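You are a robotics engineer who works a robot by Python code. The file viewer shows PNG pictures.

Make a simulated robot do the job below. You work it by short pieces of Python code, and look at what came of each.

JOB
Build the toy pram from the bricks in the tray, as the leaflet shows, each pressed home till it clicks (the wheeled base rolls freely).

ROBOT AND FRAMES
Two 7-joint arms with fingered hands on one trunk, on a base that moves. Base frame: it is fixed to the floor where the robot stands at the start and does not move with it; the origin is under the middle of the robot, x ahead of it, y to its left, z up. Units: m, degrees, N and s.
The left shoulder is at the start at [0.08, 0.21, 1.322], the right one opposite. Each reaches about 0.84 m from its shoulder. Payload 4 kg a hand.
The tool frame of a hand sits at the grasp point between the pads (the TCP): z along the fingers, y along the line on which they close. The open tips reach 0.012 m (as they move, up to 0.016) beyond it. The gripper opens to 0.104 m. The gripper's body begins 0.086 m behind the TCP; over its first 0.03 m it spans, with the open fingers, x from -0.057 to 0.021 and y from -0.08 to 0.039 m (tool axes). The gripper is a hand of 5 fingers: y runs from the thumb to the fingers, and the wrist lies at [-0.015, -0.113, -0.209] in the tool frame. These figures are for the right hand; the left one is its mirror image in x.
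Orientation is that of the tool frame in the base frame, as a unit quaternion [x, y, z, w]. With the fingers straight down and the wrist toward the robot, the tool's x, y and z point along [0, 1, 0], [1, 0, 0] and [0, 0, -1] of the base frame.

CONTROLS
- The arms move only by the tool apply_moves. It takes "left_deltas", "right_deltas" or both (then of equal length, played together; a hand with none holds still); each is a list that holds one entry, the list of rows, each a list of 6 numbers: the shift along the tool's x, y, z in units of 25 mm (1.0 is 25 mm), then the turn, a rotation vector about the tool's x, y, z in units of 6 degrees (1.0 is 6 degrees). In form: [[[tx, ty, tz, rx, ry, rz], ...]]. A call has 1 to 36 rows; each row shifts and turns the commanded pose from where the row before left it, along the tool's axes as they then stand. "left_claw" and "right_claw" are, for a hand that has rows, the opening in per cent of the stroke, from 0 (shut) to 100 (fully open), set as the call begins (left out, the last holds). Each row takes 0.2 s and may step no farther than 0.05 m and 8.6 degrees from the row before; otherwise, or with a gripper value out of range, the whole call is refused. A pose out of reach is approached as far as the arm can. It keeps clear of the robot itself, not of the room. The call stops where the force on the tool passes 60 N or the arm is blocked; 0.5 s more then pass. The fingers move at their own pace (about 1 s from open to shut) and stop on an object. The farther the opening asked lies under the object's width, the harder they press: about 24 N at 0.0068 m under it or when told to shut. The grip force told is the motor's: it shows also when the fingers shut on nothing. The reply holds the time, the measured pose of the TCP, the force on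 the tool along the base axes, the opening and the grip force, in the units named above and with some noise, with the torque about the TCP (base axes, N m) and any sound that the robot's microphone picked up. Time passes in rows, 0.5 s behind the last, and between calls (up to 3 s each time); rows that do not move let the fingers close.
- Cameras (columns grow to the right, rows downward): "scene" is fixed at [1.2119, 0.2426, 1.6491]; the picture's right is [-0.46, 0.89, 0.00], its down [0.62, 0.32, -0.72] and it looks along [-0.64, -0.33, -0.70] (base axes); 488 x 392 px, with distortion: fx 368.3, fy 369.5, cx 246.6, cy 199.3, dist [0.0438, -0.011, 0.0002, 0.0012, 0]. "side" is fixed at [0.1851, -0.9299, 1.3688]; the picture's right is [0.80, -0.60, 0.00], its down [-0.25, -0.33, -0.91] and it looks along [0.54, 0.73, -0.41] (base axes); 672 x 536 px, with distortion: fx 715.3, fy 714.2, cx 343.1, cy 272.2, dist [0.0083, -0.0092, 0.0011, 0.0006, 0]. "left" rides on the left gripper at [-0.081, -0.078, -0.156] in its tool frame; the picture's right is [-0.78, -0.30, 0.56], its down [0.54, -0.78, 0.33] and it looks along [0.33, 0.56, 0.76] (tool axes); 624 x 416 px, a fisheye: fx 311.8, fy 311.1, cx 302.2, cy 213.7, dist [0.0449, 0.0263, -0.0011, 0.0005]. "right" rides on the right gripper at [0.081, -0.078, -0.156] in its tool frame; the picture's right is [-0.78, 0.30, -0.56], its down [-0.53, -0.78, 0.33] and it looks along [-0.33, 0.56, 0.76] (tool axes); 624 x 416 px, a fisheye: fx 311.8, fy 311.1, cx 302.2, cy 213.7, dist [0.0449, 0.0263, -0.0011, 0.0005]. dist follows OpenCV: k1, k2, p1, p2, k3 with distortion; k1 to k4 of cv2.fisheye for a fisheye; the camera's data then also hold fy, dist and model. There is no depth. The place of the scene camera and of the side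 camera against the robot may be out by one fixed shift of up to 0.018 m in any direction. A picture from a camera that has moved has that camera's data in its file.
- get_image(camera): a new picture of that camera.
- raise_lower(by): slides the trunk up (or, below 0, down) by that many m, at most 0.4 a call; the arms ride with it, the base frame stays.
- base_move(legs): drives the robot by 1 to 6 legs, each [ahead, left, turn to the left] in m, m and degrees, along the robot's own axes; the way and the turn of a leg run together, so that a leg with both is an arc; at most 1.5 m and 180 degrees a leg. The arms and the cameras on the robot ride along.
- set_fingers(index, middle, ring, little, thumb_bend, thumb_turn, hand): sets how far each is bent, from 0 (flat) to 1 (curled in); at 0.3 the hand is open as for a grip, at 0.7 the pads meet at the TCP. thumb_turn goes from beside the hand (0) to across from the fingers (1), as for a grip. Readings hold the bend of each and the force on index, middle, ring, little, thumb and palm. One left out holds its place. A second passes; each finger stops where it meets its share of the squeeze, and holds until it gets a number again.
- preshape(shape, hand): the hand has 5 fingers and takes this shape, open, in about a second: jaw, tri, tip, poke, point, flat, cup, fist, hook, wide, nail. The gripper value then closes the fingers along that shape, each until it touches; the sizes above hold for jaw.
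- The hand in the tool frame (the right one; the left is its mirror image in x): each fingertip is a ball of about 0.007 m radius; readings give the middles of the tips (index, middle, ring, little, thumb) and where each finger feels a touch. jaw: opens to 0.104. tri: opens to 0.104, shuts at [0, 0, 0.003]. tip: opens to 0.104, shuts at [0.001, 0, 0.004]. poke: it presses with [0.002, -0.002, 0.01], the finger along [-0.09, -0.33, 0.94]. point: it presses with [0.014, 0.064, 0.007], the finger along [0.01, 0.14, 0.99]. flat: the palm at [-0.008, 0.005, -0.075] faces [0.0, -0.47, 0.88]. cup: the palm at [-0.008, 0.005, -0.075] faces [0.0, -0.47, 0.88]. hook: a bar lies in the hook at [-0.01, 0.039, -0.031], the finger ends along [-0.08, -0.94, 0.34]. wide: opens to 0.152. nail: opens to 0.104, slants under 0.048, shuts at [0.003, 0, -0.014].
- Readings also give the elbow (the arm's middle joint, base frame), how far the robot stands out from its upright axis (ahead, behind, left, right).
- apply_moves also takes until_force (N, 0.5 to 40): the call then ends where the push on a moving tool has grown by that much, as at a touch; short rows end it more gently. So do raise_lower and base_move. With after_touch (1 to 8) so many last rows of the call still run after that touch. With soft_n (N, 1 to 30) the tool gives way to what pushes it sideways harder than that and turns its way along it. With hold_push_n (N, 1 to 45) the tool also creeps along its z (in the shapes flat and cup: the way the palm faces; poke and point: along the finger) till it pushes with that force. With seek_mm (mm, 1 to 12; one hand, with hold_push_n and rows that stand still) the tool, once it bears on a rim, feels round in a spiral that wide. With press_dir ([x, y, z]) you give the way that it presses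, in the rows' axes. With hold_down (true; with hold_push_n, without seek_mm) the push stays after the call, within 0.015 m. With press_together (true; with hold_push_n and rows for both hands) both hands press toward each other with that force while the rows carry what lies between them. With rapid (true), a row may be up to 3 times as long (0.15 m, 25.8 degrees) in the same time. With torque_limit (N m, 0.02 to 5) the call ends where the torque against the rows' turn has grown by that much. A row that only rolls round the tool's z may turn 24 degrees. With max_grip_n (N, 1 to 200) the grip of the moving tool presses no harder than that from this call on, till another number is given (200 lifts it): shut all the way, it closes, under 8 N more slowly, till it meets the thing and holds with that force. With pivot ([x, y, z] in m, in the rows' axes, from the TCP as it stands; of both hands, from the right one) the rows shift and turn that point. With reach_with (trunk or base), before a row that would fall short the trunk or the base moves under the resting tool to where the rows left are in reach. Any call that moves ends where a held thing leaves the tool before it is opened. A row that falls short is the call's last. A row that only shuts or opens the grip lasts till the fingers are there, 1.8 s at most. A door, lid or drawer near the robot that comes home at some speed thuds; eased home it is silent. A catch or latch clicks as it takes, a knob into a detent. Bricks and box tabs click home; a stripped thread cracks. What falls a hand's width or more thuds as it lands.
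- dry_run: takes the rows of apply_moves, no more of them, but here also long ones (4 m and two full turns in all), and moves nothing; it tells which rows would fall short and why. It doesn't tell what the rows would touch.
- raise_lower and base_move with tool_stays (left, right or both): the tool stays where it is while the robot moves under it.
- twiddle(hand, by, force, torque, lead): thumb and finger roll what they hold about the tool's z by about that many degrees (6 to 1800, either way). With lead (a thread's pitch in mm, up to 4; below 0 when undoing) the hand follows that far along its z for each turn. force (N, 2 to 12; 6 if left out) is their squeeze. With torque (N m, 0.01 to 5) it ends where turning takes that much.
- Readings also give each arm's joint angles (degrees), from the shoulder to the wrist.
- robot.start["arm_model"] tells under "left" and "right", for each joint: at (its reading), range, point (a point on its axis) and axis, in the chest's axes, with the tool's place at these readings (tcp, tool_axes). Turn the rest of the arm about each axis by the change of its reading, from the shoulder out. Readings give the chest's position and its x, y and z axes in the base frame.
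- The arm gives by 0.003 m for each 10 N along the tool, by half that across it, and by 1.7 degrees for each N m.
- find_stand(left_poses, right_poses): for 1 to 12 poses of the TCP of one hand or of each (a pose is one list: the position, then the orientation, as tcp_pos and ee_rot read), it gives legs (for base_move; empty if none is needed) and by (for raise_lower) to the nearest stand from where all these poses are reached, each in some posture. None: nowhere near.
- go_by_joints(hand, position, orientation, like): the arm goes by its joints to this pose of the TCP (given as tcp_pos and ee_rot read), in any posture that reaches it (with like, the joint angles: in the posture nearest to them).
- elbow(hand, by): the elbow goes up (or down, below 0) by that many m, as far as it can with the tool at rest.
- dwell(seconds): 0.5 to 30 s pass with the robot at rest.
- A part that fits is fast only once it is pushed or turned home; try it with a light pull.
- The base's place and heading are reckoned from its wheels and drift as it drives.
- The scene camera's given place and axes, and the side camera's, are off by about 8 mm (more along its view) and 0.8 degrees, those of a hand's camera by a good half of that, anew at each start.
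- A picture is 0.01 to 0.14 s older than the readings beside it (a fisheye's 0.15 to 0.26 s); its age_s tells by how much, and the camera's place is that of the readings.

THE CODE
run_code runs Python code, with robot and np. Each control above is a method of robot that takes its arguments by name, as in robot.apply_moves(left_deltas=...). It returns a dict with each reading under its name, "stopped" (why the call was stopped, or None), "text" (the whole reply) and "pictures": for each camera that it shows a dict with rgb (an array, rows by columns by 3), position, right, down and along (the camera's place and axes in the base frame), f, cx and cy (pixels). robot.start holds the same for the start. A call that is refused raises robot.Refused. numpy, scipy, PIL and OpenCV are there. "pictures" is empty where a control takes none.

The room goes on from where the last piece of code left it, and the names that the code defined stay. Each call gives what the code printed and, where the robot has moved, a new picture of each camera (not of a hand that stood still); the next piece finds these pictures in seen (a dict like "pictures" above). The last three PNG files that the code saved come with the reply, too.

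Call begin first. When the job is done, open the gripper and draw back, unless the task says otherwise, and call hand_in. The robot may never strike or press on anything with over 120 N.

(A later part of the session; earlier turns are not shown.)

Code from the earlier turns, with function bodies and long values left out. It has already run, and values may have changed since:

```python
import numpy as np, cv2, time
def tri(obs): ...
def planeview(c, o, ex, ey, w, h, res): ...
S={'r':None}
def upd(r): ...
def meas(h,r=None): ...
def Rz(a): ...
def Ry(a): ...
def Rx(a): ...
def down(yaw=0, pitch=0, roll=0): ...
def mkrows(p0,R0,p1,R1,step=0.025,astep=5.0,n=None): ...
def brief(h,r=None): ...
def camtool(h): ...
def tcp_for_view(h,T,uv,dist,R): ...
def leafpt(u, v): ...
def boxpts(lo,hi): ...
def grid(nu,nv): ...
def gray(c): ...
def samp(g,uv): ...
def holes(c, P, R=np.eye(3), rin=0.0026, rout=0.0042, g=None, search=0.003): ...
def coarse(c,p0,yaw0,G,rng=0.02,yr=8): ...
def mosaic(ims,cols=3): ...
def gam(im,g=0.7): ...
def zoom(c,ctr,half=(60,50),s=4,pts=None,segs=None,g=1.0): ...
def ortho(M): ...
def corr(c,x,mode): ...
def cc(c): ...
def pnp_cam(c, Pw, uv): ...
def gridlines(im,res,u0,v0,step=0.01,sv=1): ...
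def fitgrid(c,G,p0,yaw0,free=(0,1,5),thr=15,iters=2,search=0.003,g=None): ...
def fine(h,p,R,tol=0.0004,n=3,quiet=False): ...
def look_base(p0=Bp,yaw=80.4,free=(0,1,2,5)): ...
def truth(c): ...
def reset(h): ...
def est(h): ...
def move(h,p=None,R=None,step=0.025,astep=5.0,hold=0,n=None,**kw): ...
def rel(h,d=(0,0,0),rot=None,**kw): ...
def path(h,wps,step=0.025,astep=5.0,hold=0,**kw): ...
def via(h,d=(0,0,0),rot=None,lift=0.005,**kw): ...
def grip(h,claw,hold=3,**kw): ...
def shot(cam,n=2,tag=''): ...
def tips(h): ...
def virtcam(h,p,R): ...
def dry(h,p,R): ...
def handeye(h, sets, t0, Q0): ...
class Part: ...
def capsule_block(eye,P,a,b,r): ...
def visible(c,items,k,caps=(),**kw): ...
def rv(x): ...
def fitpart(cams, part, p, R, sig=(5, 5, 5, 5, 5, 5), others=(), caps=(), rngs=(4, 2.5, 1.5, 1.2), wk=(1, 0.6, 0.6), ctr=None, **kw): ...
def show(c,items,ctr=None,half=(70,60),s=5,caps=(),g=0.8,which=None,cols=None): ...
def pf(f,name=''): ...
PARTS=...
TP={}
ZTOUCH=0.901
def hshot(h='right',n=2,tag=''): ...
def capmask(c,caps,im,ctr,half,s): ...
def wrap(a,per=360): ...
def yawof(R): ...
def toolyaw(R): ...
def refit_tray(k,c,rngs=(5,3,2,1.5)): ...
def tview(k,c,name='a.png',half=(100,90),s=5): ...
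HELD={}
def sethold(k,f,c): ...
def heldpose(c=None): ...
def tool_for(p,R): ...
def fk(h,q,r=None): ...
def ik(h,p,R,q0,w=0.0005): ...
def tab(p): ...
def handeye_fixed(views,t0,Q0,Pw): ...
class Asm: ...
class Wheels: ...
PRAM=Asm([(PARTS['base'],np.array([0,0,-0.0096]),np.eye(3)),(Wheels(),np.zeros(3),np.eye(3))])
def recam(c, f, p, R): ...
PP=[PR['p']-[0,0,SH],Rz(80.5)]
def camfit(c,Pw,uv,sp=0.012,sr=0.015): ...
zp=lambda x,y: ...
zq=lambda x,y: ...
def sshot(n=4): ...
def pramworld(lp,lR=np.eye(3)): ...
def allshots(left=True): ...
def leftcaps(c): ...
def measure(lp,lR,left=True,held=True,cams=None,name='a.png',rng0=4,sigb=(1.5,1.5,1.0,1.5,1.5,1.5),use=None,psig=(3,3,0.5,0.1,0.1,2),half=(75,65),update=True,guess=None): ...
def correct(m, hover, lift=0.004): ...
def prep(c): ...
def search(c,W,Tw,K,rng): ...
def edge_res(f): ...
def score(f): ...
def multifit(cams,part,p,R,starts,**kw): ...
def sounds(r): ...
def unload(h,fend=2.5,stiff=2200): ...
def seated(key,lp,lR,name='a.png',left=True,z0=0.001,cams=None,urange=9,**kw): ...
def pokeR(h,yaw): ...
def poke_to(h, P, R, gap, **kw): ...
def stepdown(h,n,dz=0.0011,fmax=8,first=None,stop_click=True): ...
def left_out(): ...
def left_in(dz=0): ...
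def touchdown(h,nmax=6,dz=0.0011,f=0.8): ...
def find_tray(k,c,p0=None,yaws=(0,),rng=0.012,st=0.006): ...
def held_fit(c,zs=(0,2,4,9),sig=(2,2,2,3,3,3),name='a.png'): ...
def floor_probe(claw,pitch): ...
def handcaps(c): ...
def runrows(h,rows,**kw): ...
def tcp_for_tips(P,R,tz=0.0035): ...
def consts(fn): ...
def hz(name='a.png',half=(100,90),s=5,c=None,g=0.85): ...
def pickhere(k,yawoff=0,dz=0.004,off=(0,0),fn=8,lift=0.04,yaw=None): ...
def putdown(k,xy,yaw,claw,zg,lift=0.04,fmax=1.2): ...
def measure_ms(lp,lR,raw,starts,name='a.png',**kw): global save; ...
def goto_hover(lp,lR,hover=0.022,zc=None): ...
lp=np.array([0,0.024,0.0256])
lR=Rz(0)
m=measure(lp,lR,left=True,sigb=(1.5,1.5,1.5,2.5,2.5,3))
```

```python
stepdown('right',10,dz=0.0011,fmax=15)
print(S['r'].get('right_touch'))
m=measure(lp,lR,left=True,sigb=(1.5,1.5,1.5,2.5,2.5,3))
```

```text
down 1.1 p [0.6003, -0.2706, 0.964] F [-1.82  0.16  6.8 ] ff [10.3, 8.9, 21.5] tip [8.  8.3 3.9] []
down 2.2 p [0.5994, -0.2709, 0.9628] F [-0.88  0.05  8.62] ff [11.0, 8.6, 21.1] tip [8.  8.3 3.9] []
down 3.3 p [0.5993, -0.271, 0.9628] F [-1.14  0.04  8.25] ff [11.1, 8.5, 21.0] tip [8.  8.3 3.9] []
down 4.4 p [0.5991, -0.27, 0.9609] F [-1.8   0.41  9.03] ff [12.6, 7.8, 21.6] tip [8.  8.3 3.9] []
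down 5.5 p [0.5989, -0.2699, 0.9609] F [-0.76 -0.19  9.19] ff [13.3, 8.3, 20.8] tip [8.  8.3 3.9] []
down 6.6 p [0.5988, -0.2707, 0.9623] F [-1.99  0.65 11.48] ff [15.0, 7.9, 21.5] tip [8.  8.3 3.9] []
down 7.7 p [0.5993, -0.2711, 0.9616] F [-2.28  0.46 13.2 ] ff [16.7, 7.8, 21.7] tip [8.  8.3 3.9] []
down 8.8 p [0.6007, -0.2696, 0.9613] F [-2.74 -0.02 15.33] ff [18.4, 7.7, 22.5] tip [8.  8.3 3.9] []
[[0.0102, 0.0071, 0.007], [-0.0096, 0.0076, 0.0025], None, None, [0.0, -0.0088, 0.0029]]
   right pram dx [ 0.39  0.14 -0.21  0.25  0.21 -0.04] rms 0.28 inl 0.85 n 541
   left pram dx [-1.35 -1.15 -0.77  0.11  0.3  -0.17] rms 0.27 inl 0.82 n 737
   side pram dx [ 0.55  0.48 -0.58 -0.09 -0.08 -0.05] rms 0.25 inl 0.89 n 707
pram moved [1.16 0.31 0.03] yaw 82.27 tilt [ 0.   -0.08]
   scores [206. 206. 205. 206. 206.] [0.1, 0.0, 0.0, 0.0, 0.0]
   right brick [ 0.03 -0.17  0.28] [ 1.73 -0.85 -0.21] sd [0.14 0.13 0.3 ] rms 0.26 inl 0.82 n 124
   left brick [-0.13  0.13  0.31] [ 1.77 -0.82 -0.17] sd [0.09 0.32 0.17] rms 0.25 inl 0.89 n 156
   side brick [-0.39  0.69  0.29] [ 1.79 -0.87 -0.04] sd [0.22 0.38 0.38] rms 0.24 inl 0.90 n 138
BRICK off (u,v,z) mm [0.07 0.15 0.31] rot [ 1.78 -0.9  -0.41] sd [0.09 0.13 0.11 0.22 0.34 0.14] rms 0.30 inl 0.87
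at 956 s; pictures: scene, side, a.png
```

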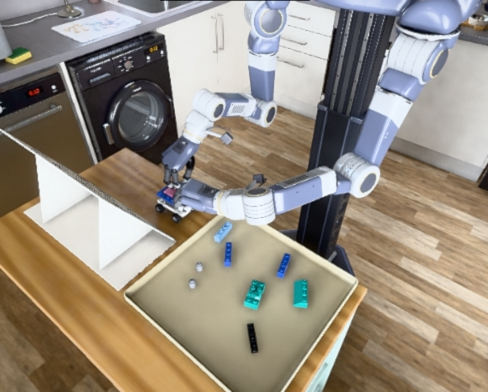

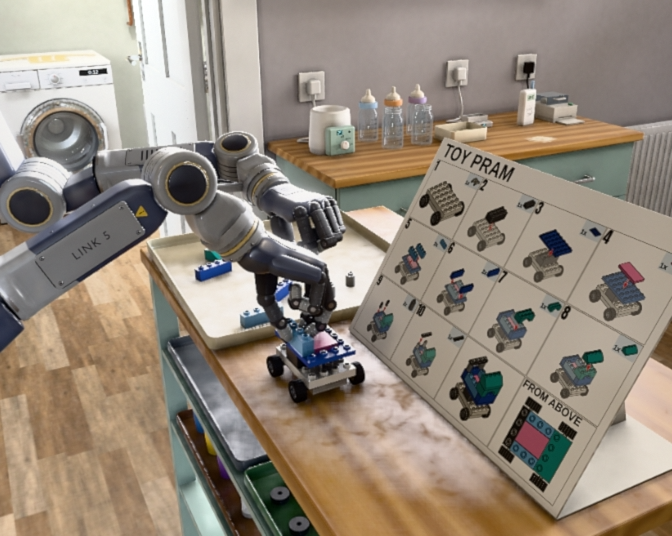

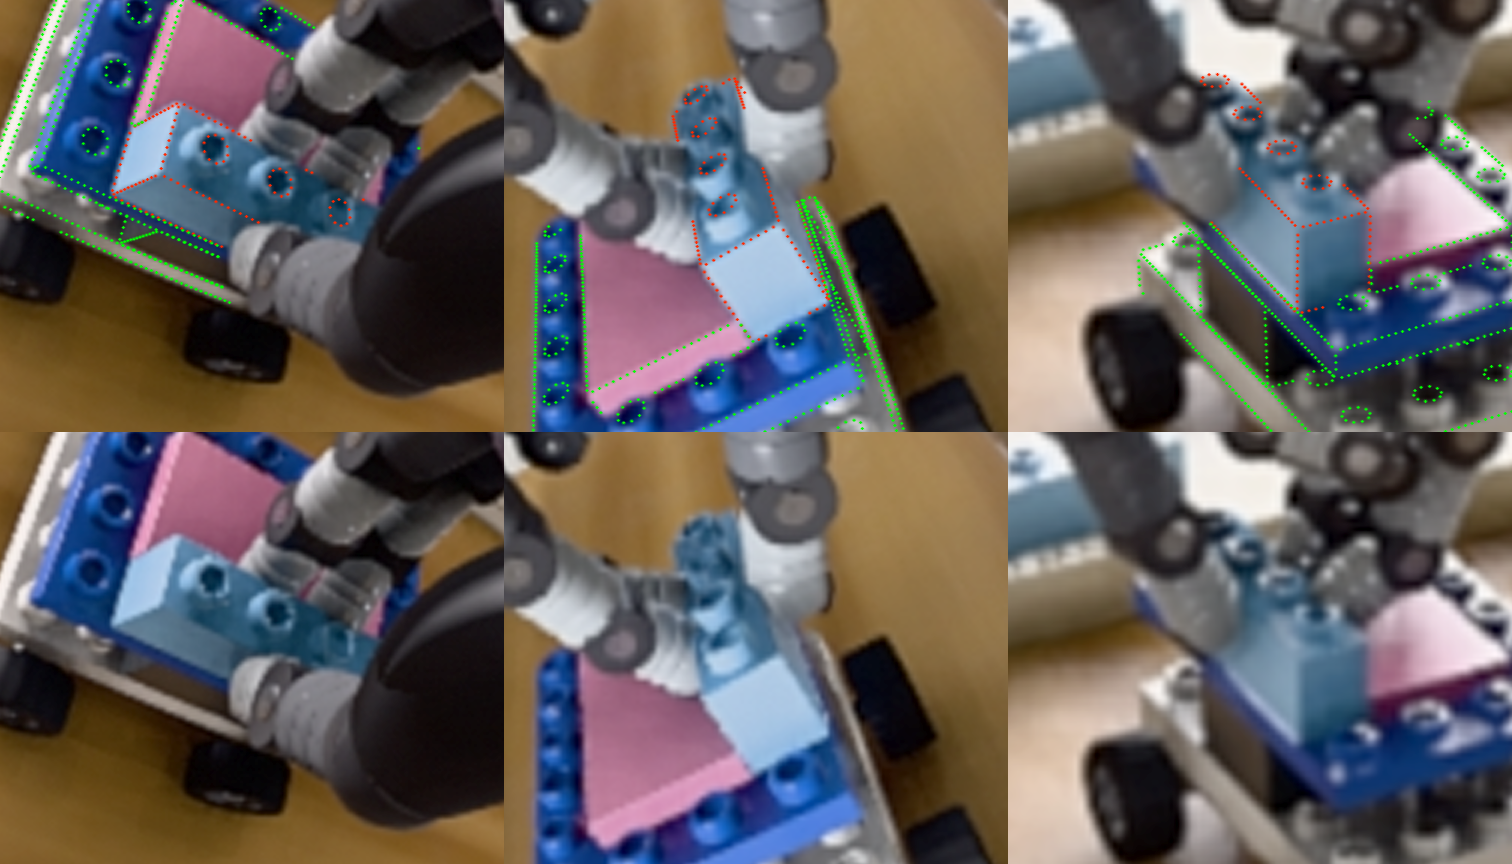

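```python
unload('right',fend=1.5,stiff=2000)
grip('right',24,hold=4)
rel('right',[0,0,0.045],step=0.006,hold=1,quiet=True)
upd(robot.preshape(shape='poke',hand='right'))
def poke_local(h,uvz,yaw=None,fwd=0.003,gap=0.004,hi=0.02):
    yaw=yawof(PP[1])-90 if yaw is None else yaw
    Rp=pokeR(h,yaw)
    Pt,_=pramworld(np.array(uvz)); Pt=Pt-fwd*np.array([np.cos(np.radians(yaw)),np.sin(np.radians(yaw)),0])
    poke_to(h,Pt,Rp,hi,hold=1,max_grip_n=200,quiet=True)
    poke_to(h,Pt,Rp,gap,step=0.005,hold=2,quiet=True)
    print('tip local',(PP[1].T@(tips(h)[0]-PP[0])*1000).round(1))
    return Pt,Rp
m=seated('lightA',lp,lR,z0=0.0005)
Pt,Rp=poke_local('right',[0.008,0.024,0.0256+0.0236])
m=seated('lightA',lp,lR,z0=0.0005,name='b.png')
```

```text
unload F 15.38 up 6.1 []
  unload F 5.66 up 2.0 []
  unload F 1.69 up 1.1 []
  F -0.06
r p=[ 0.6002 -0.2713  0.9622] yaw=-15.0 z=[ 0.016 -0.081 -0.997] F=[0.3, -0.4, -0.7] M=[-0.01, 0.0, 0.02] w=0.0239 g=0.0 ff=[0.1, 0.0, 0.0, 0.0, 0.0, 0.0] | right joints allow a turn about the tool's z of: [70.0, -220.0]
   right pram dx [ 0.25 -0.19 -0.25  0.17  0.19 -0.06] rms 0.25 inl 0.89 n 742
   left pram dx [-1.16 -0.64 -0.77  0.09  0.17  0.06] rms 0.35 inl 0.74 n 839
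   side pram dx [ 1.01  0.8  -0.48 -0.11 -0.03 -0.11] rms 0.24 inl 0.90 n 821
pram moved [-1.02  0.36  0.05] yaw 82.74 tilt [0.03 0.  ]
   scores [348. 348. 348. 347. 347.] [0.0, 0.0, 0.1, 0.1, 0.1]
   right brick [ 0.21 -0.1   0.34] [ 1.62 -1.    0.06] sd [0.07 0.12 0.14] rms 0.21 inl 0.91 n 225
   left brick [0.08 0.3  0.43] [ 1.88 -1.01 -0.25] sd [0.06 0.32 0.13] rms 0.25 inl 0.89 n 220
   side brick [-0.09  0.62  0.33] [ 1.75 -1.06 -0.08] sd [0.18 0.34 0.24] rms 0.24 inl 0.89 n 208
BRICK off (u,v,z) mm [0.29 0.17 0.36] rot [ 1.74 -1.08 -0.14] sd [0.07 0.11 0.1  0.2  0.27 0.1 ] rms 0.29 inl 0.87
tip local [ 8.5 25.1 59.3]
   right pram dx [ 0.49  0.06 -0.65  0.12  0.34 -0.3 ] rms 0.33 inl 0.77 n 679
   left pram dx [-0.93 -0.67 -0.39  0.09  0.25 -0.56] rms 0.30 inl 0.77 n 836
   side pram dx [ 1.5   0.44 -0.54 -0.1   0.   -0.38] rms 0.24 inl 0.89 n 778
pram moved [0.02 1.11 0.08] yaw 83.17 tilt [ 0.05 -0.06]
   scores [285. 286. 286. 286. 242.] [0.0, 0.0, 0.0, 0.0, 0.8]
   right brick [ 0.2  -0.33  0.31] [ 1.19 -1.01  0.31] sd [0.14 0.11 0.29] rms 0.24 inl 0.91 n 132
   left brick [0.23 0.11 0.32] [ 1.34 -1.05 -0.17] sd [0.07 0.34 0.14] rms 0.25 inl 0.91 n 179
   side brick [0.25 0.46 0.32] [ 1.3  -1.09 -0.13] sd [0.18 0.35 0.25] rms 0.23 inl 0.91 n 188
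BRICK off (u,v,z) mm [0.28 0.15 0.33] rot [ 1.26 -1.08 -0.26] sd [0.07 0.1  0.1  0.2  0.28 0.12] rms 0.28 inl 0.87
at 970 s; pictures: scene, right, side, a.png, b.png
```

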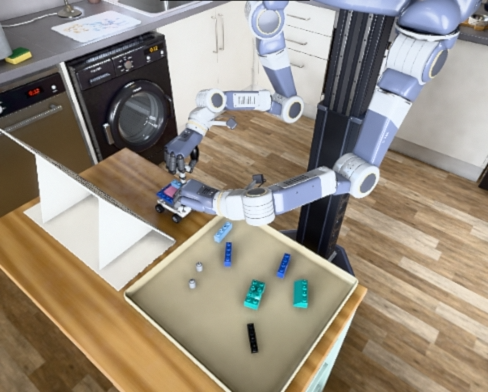

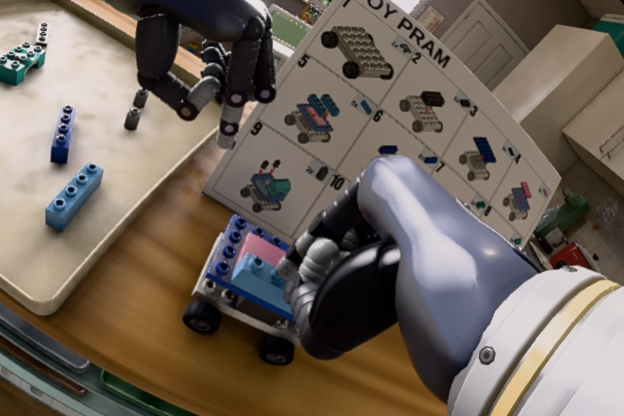

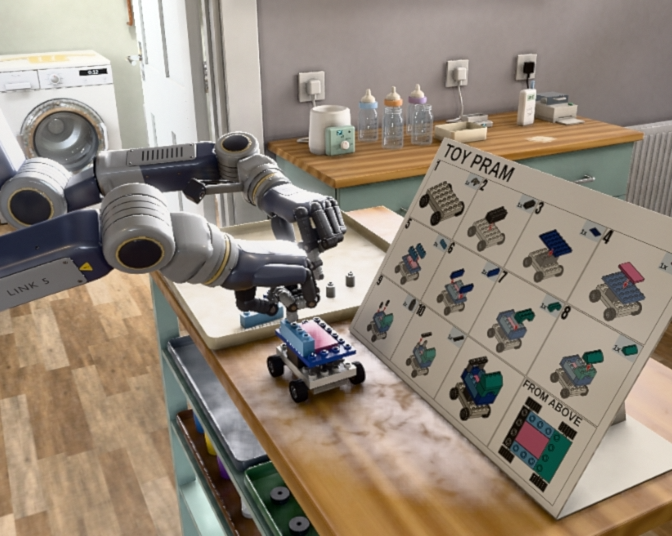

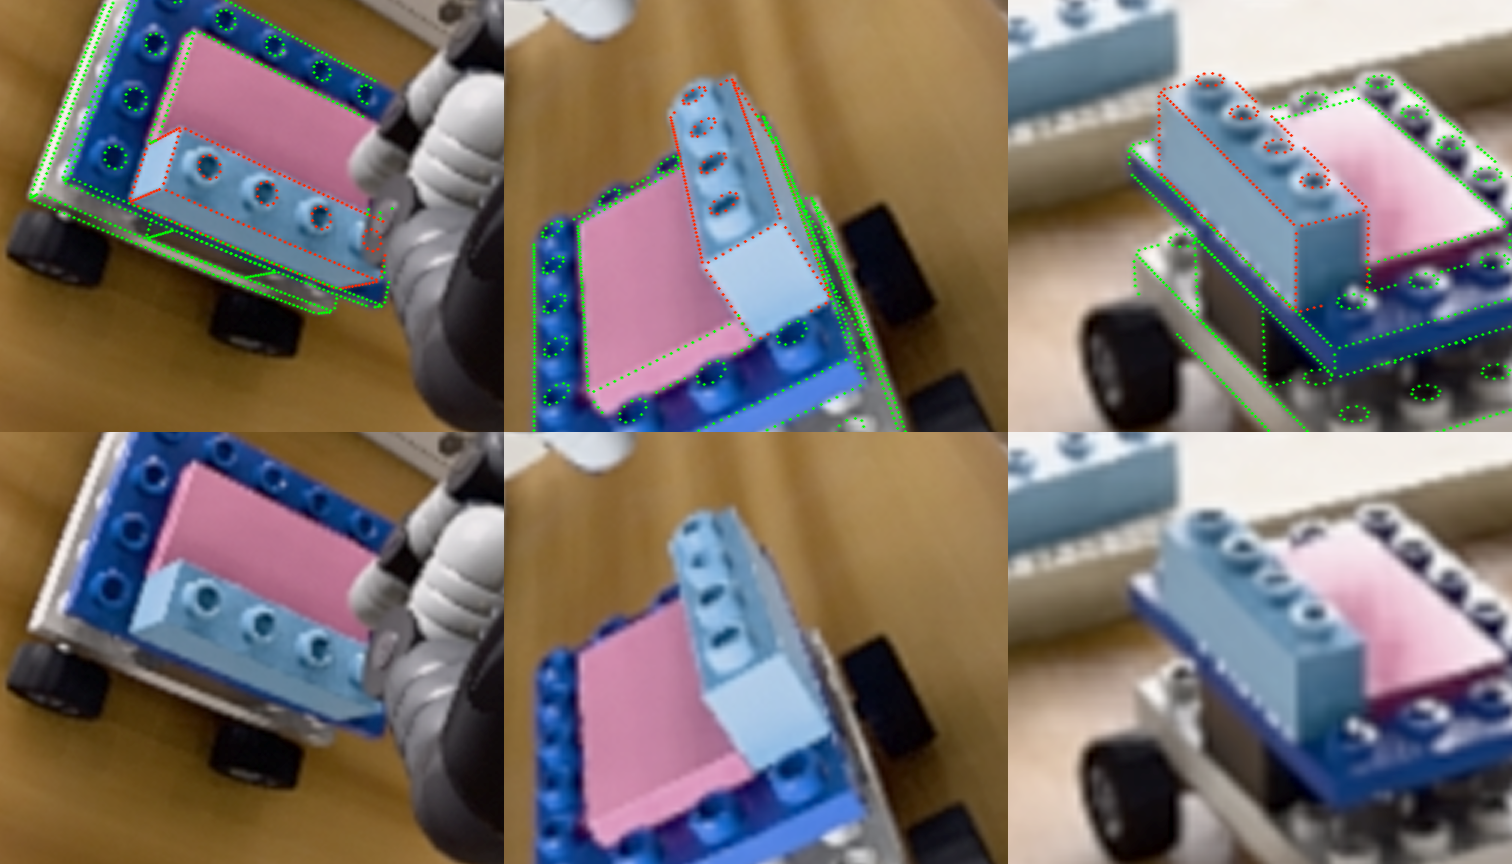

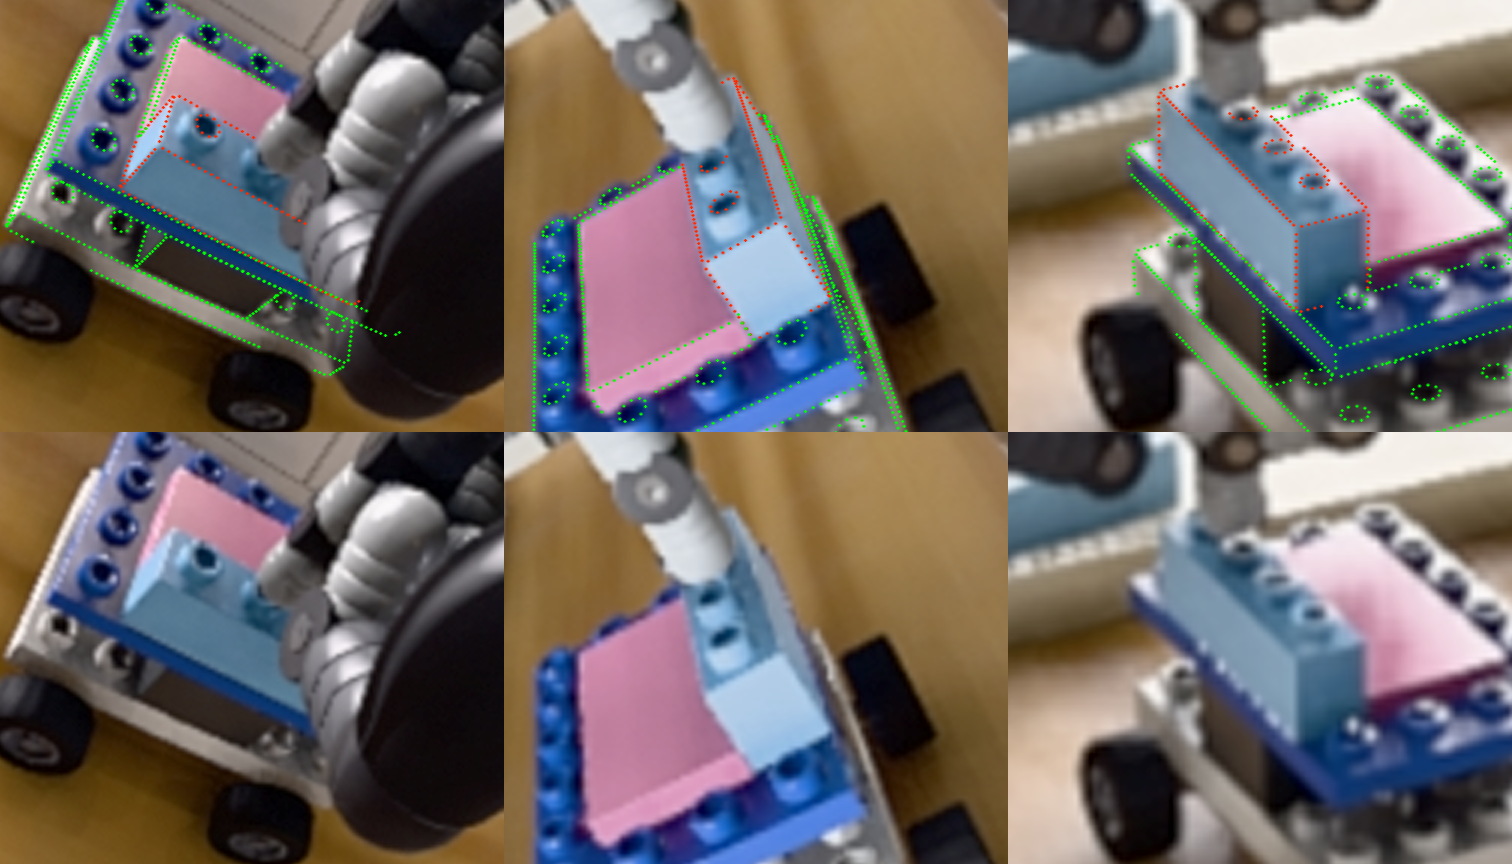

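```python
rel('right',PP[1]@np.array([0,0.0012,-0.002]),n=1,hold=1,quiet=True)
stepdown('right',14,dz=0.0014,fmax=16)
print(S['r'].get('right_touch'))
m=seated('lightA',lp,lR,z0=0.0003)
```

```text
down 1.4 p [0.5933, -0.264, 0.9756] F [ 0.22  0.27 -0.16] ff [0.4, 0.1, 0.0] tip [2.2 1.1 3.3] []
down 2.8 p [0.5942, -0.2632, 0.9751] F [0.   0.01 1.98] ff [2.1, 0.0, 0.0] tip [2.2 1.1 3.3] []
down 4.2 p [0.5941, -0.263, 0.9753] F [ 0.96 -0.02  3.56] ff [3.5, 0.0, 0.0] tip [2.2 1.1 3.3] []
down 5.6 p [0.5943, -0.263, 0.9746] F [ 0.3  -0.16  5.53] ff [6.3, 0.0, 0.0] tip [2.2 1.1 3.3] ['heard: click']
[[0.0018, 0.0031, 0.0096], None, None, None, None]
   right pram dx [ 0.06  0.36  0.12  0.1   0.35 -0.18] rms 0.32 inl 0.81 n 660
   left pram dx [-0.98 -1.04 -0.61  0.18  0.22 -0.44] rms 0.32 inl 0.75 n 826
   side pram dx [ 1.38  0.5  -0.69 -0.09  0.   -0.35] rms 0.24 inl 0.91 n 778
pram moved [-0.68  0.71  0.08] yaw 83.17 tilt [ 0.05 -0.09]
   scores [280. 279. 279. 280. 280.] [0.1, 0.0, 0.0, 0.0, 0.0]
   right brick [ 0.22 -0.24  0.07] [-0.15 -0.22  0.23] sd [0.16 0.11 0.33] rms 0.23 inl 0.91 n 123
   left brick [0.1  0.02 0.1 ] [-0.06 -0.25 -0.4 ] sd [0.07 0.36 0.14] rms 0.23 inl 0.91 n 156
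   side brick [0.21 0.21 0.07] [-0.1  -0.27 -0.25] sd [0.18 0.36 0.25] rms 0.20 inl 0.91 n 183
BRICK off (u,v,z) mm [0.22 0.04 0.09] rot [-0.11 -0.26 -0.38] sd [0.07 0.1  0.1  0.21 0.29 0.12] rms 0.24 inl 0.90
at 975 s; pictures: scene, right, side, a.png
```

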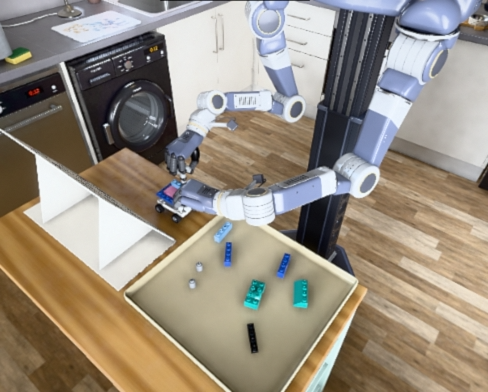

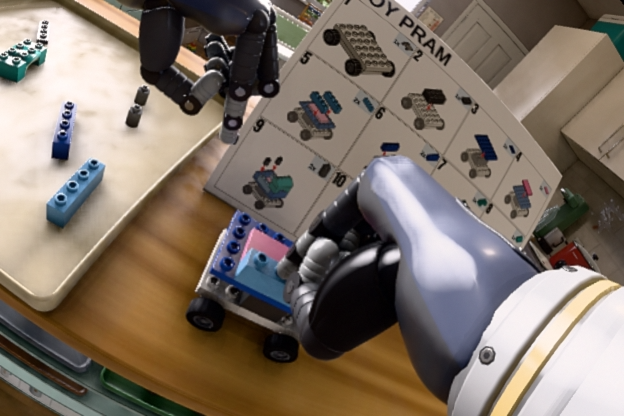

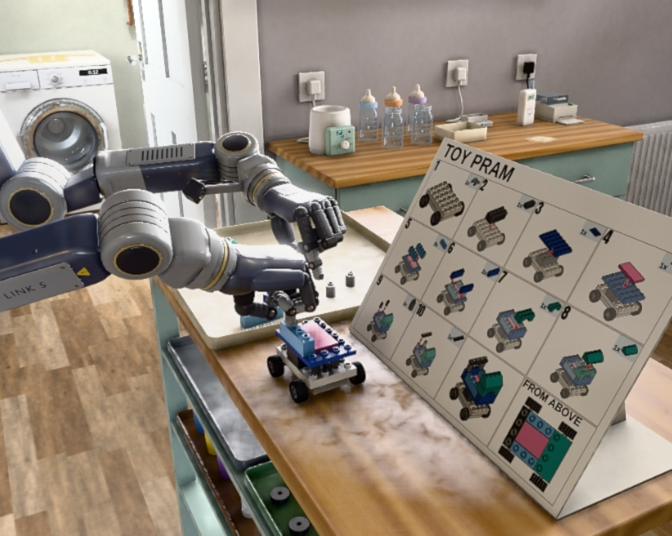

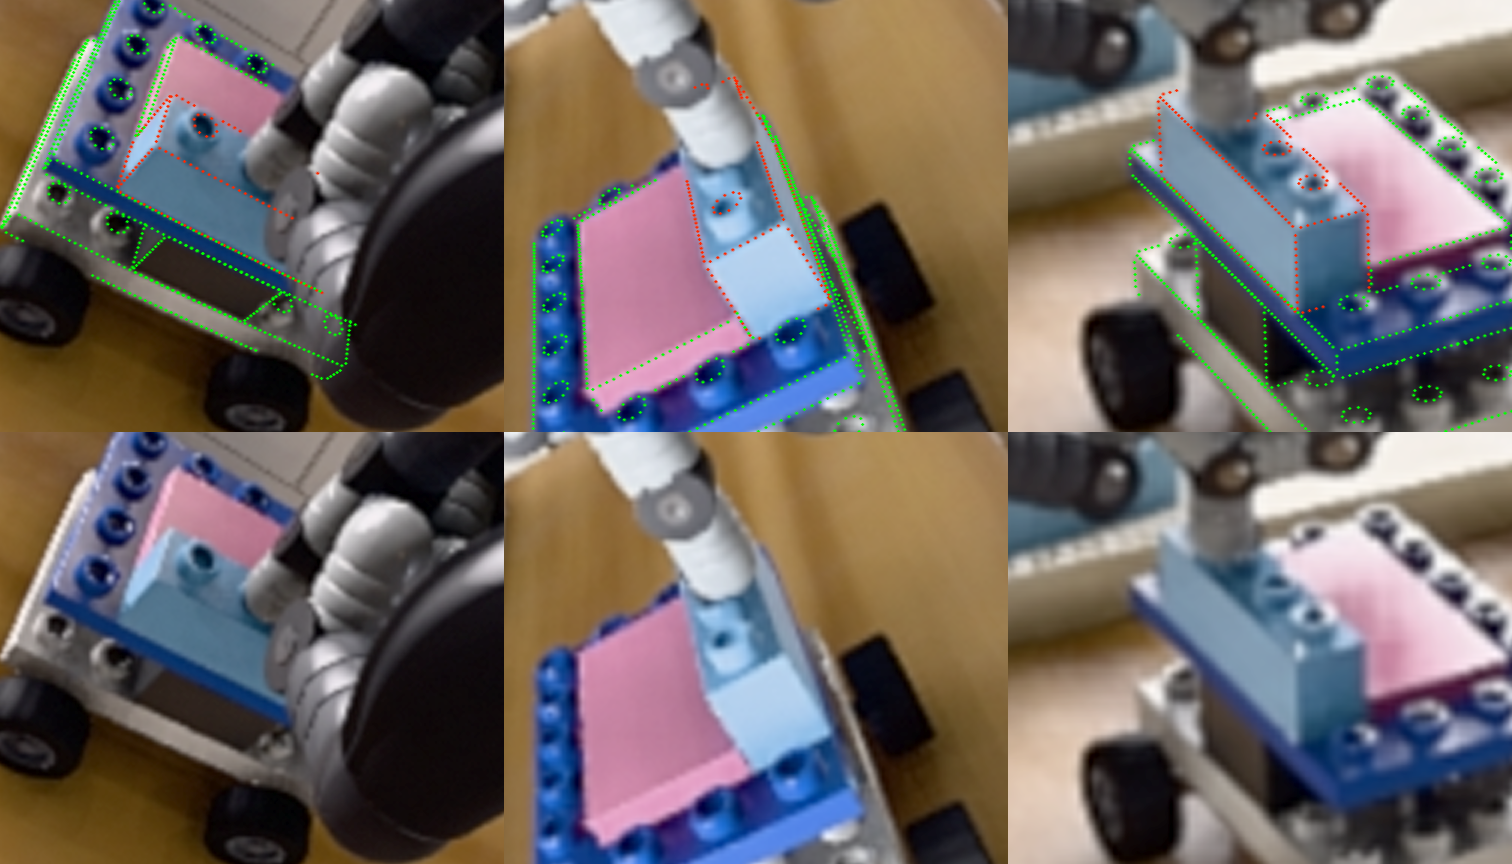

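```python
stepdown('right',3,dz=0.0014,fmax=10)
unload('right',fend=1.5,stiff=1400)
rel('right',[0,0,0.04],step=0.008,hold=1,quiet=True)
PRAM.items.append((PARTS['b14'],lp.copy(),lR.copy()))
left_out()
upd(robot.preshape(shape='tri',hand='right'))
def hover_tray(k,yawoff,claw,dz=0.007,h=0.035,yaw=None):
    f=TP[k]; y=yawof(f['R'])+yawoff if yaw is None else yaw; R=down(y)
    P=np.r_[f['p'][:2],ZTOUCH+dz]
    print(round(y,1),dry('right',P,R))
    p0,R0=est('right'); zc=max(p0[2],1.02)
    path('right',[(np.r_[p0[:2],zc],down(toolyaw(R0))),(np.r_[P[:2],zc-0.01],R),(P+[0,0,h],R,0.015)],step=0.025,astep=6,hold=3,claw=claw,max_grip_n=200)
    c=hshot(); f=find_tray(k,c,rng=0.003,st=0.003); tview(k,c)
    print('elbow',S['r']['right_elbow'])
    return c
c=hover_tray('lightB',90,27)
```

```text
down 1.4 p [0.5946, -0.2633, 0.9743] F [ 0.7  -0.28  8.4 ] ff [8.6, 0.1, 0.0] tip [2.6 0.2 2.8] []
down 2.8 p [0.5948, -0.263, 0.9739] F [-0.27 -0.15  9.7 ] ff [10.1, 0.0, 0.0] tip [2.6 0.2 2.8] []
down 4.2 p [0.5944, -0.2628, 0.974] F [-0.17  0.3  11.59] ff [12.1, 0.0, 0.1] tip [2.3 0.4 3.9] []
  unload F 12.35 up 6.9 []
  unload F 2.01 up 1.1 []
  F 0.88
left elbow [0.3811, 0.246, 1.034] [39.6, 20.2, 21.1, 98.1, 61.5, -70.1, -57.4]
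88.1 every row is in reach
r p=[ 0.6488 -0.1041  0.9431] yaw=87.9 z=[ 0.  0. -1.] F=[0.0, 0.0, 0.4] M=[0.02, -0.03, -0.02] w=0.0273 g=0.0 ff=[0.0, 0.0, 0.0, 0.1, 0.0, 0.0] | right joints allow a turn about the tool's z of: [160.0, -110.0]
lightB p [ 0.6467 -0.1028  0.8881] yaw -1.84 tilt [-0.  0.] sd [0.14 0.15 0.34 0.   0.   0.21] rms 0.31 inl 0.86 n 187
elbow [0.3753, -0.3008, 1.0812]
at 995 s; pictures: scene, right, left, side, a.png
```

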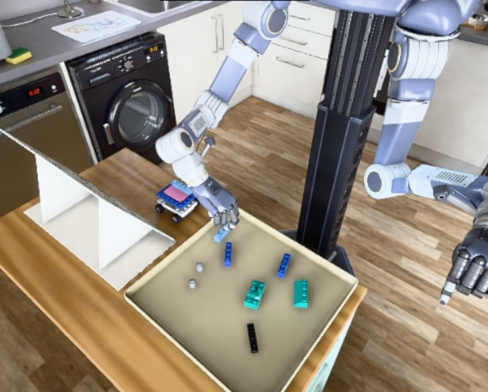

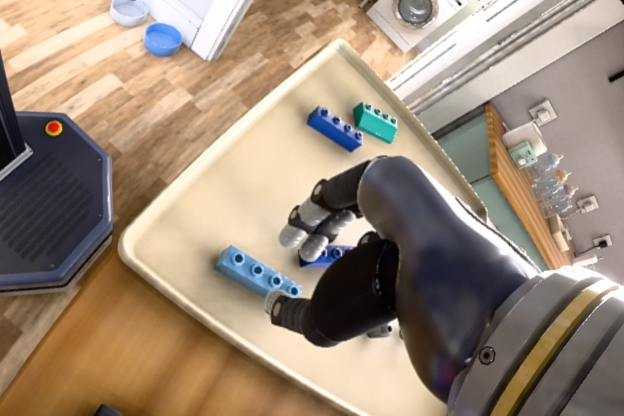

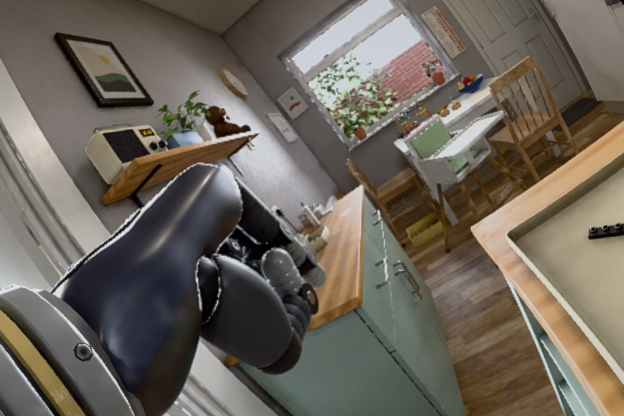

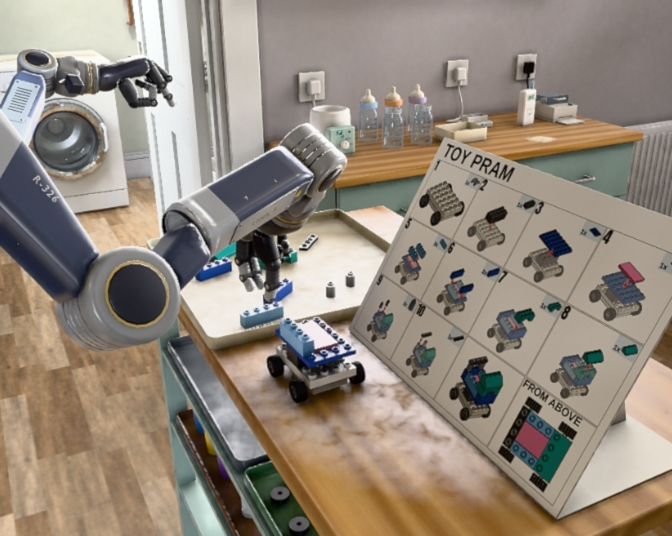

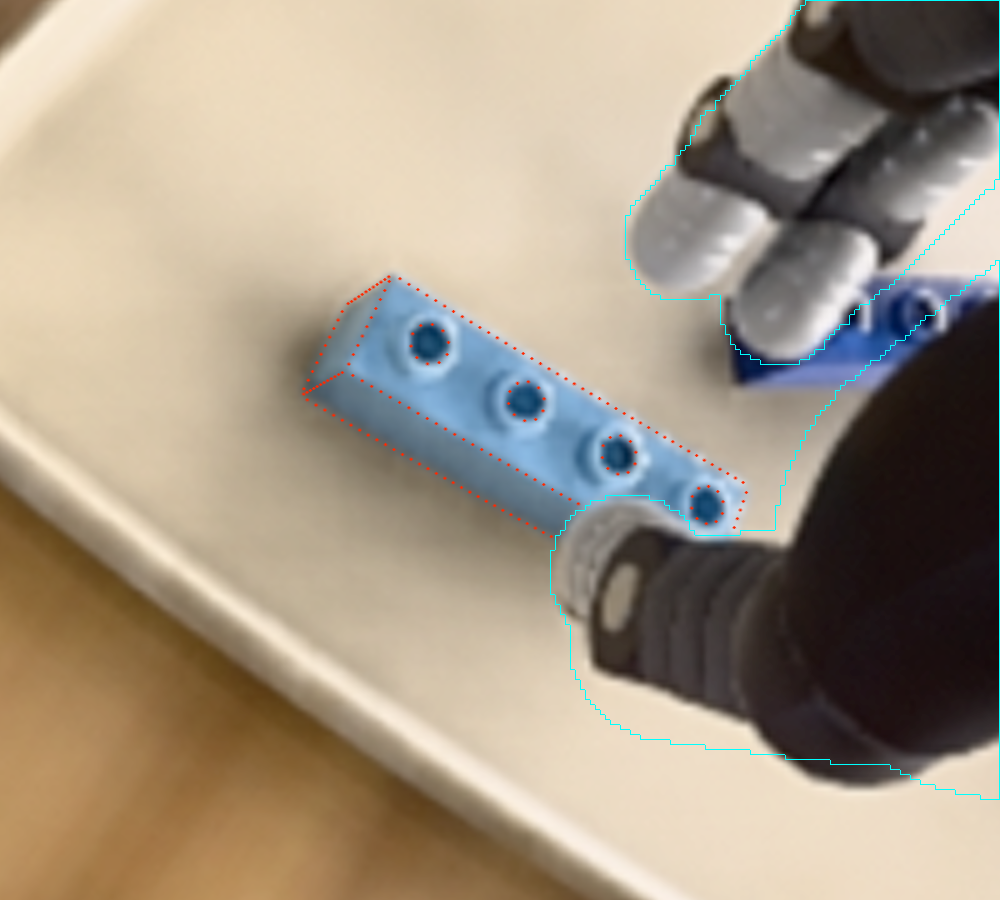

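```python
if pickhere('lightB',yawoff=90,dz=0.007,off=(0,0.0005),fn=6):
    grip('right',0,hold=3,max_grip_n=16)
    print(S['r'].get('right_touch'))
    c=hshot(); f=refit_tray('lightB',c); sethold('lightB',f,c)
    rel('right',[0,0,0.03],step=0.006,hold=2)
    c=hshot(); held_fit(c,zs=(0,2))
```

```text
r p=[ 0.6452 -0.1042  0.9265] yaw=87.9 z=[-0.002 -0.002 -1.   ] F=[-0.3, -0.8, 0.2] M=[0.01, -0.04, 0.02] w=0.0273 g=0.1 ff=[0.1, 0.0, 0.1, 0.1, 0.0, 0.0] | right joints allow a turn about the tool's z of: [170.0, -110.0]
r p=[ 0.6471 -0.1019  0.9091] yaw=87.9 z=[ 0.  0. -1.] F=[-0.3, 0.1, -1.1] M=[-0.01, 0.0, -0.02] w=0.0273 g=0.0 ff=[0.0, 0.0, 0.0, 0.1, 0.1, 0.0] | right joints allow a turn about the tool's z of: [250.0, -110.0]
r p=[ 0.6471 -0.102   0.9093] yaw=87.9 z=[-0.002  0.    -1.   ] F=[-0.2, -0.1, 0.1] M=[-0.03, -0.02, 0.0] w=0.0107 g=6.1 ff=[3.8, 2.1, 0.0, 0.0, 6.0, 0.1] | right joints allow a turn about the tool's z of: [250.0, -110.0]
[[0.0092, 0.01, 0.0042], [-0.0088, 0.0118, 0.0041], [-0.0005, -0.0159, 0.0034]] [[0.009, 0.0053, 0.0037], [-0.0092, 0.0056, 0.004], None, None, [0.0001, -0.01, 0.0028]]
r p=[ 0.6471 -0.1019  0.9092] yaw=87.9 z=[ 0.  0. -1.] F=[-0.3, -0.3, 0.2] M=[-0.01, -0.02, 0.0] w=0.0092 g=16.1 ff=[8.7, 6.4, 0.1, 0.0, 15.1, 0.0] | right joints allow a turn about the tool's z of: [250.0, -110.0]
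[[0.0092, 0.0053, 0.0033], [-0.0101, 0.0062, 0.004], None, None, [0.0007, -0.0096, 0.0037]]
lightB p [ 0.6468 -0.1038  0.8882] yaw 1.23 tilt [-0.  0.] sd [0.15 0.21 0.35 0.   0.   0.37] rms 0.30 inl 0.81 n 123
held lightB t [-0.01 -1.62 20.06] long axis [-0.9985  0.0543 -0.    ] up [ 0.  0. -1.]
r p=[ 0.6469 -0.1019  0.938 ] yaw=88.5 z=[ 0.  0. -1.] F=[-0.2, -0.1, -0.6] M=[0.01, 0.01, 0.0] w=0.0091 g=15.8 ff=[8.7, 6.4, 0.0, 0.0, 14.9, 0.1] | right joints allow a turn about the tool's z of: [260.0, -110.0]
 p [ 0.6471 -0.1037  0.9175] yaw 0.50 tilt [-0.5   0.61] sd [0.24 0.32 0.77 0.44 0.5  0.36] rms 0.23 inl 0.95 n 122
[76. 78. 77. 76.]
in tool [-0.3 -1.6 20.7] touch [[0.0094, 0.0046, 0.0036], [-0.0097, 0.0054, 0.0043], None, None, [0.0011, -0.0098, 0.003]] tips [[9.2, 10.0, 4.2], [-10.5, 11.3, 3.2], [0.5, -14.7, 2.7]]
at 1004 s; pictures: scene, right, side, a.png
```

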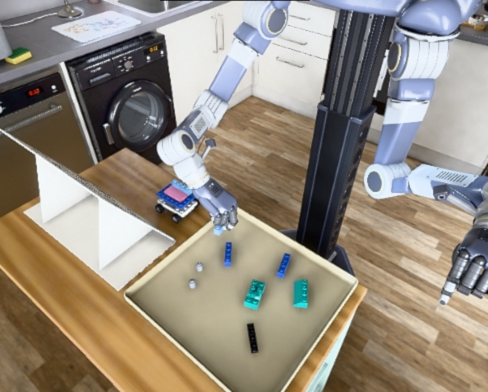

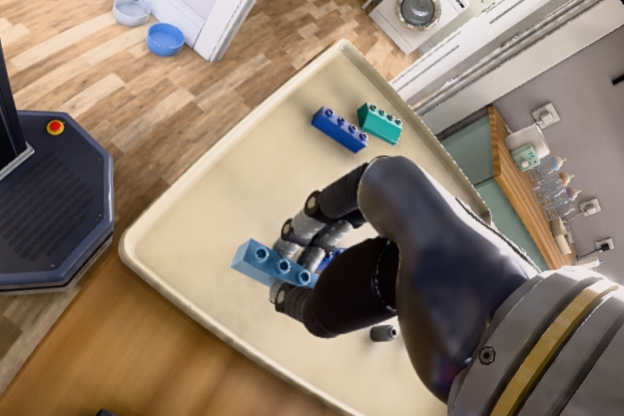

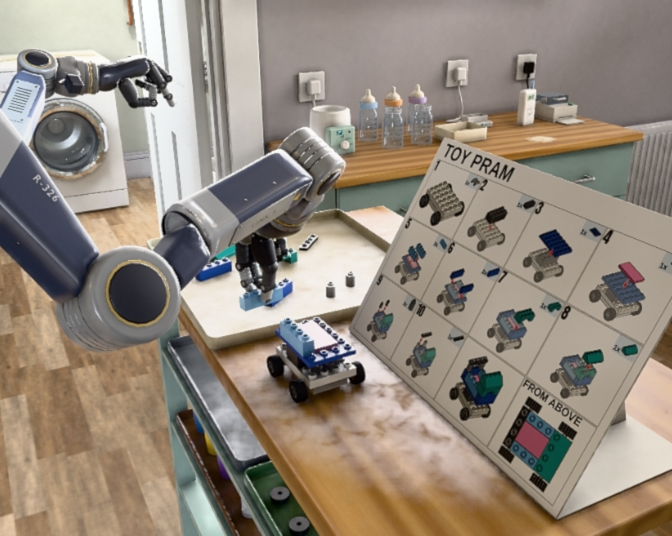

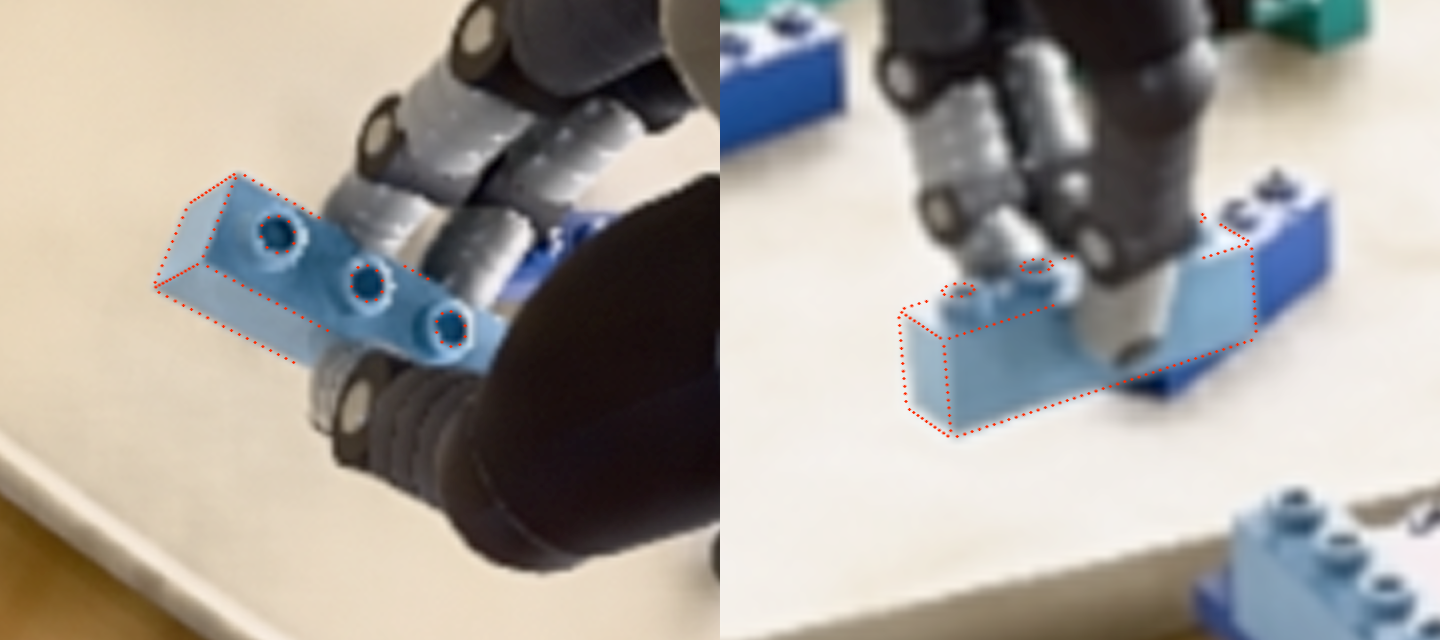

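```python
lp=np.array([0,-0.024,0.0256]); lR=Rz(180)
goto_hover(lp,lR)
left_in()
m=measure(lp,lR,left=True,urange=5,sigb=(1.5,1.5,1.5,2.5,2.5,3),name='b.png')
if m['fb']['inl']>0.75:
    correct(m,0.010)
    m=measure(lp,lR,left=True,sigb=(1.5,1.5,1.5,2.5,2.5,3))
brief('right')
```

```text
r p=[ 0.6487 -0.2755  0.9842] yaw=-10.1 z=[ 0.002  0.001 -1.   ] F=[-0.2, -0.4, 0.0] M=[-0.02, 0.0, -0.02] w=0.0088 g=16.0 ff=[8.7, 7.6, 0.0, 0.0, 16.3, 0.1] | right joints allow a turn about the tool's z of: [190.0, -200.0]
left elbow [0.432, 0.1706, 1.0546] [-8.4, 30.7, -12.0, 63.9, 73.1, -61.5, -75.1]
   right pram dx [-0.25  1.22 -1.08 -0.06  0.15 -0.26] rms 0.32 inl 0.74 n 936
   left pram dx [-0.04 -0.84 -0.34  0.08  0.24 -0.11] rms 0.27 inl 0.83 n 1035
   side pram dx [ 1.59  0.97 -0.92 -0.12 -0.16 -0.13] rms 0.24 inl 0.89 n 1028
pram moved [-0.12  0.67  0.1 ] yaw 82.84 tilt [ 0.03 -0.04]
   scores [141. 155. 155. 155. 140.] [1.9, 0.0, 0.0, 0.0, 1.6]
   right brick [-1.4  -0.37 22.9 ] [ 2.26  1.71 -0.03] sd [0.15 0.11 0.34] rms 0.31 inl 0.78 n 120
   left brick [-1.17  0.22 22.9 ] [ 2.28  1.69 -0.62] sd [0.18 0.39 0.4 ] rms 0.34 inl 0.64 n 137
   side brick [-1.01  0.15 22.92] [ 2.3   1.68 -1.8 ] sd [0.25 0.37 0.46] rms 0.25 inl 0.91 n 142
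BRICK off (u,v,z) mm [-1.29  0.11 22.91] rot [ 2.3   1.71 -1.32] sd [0.14 0.12 0.11 0.25 0.46 0.24] rms 0.33 inl 0.74
r p=[ 0.6496 -0.2771  0.985 ] yaw=-10.1 z=[ 0.002  0.001 -1.   ] F=[0.2, -0.2, 0.2] M=[0.01, 0.0, 0.01] w=0.0091 g=15.8 ff=[9.8, 5.9, 0.0, 0.0, 15.8, 0.0]
at 1019 s; pictures: scene, right, left, side, b.png
```

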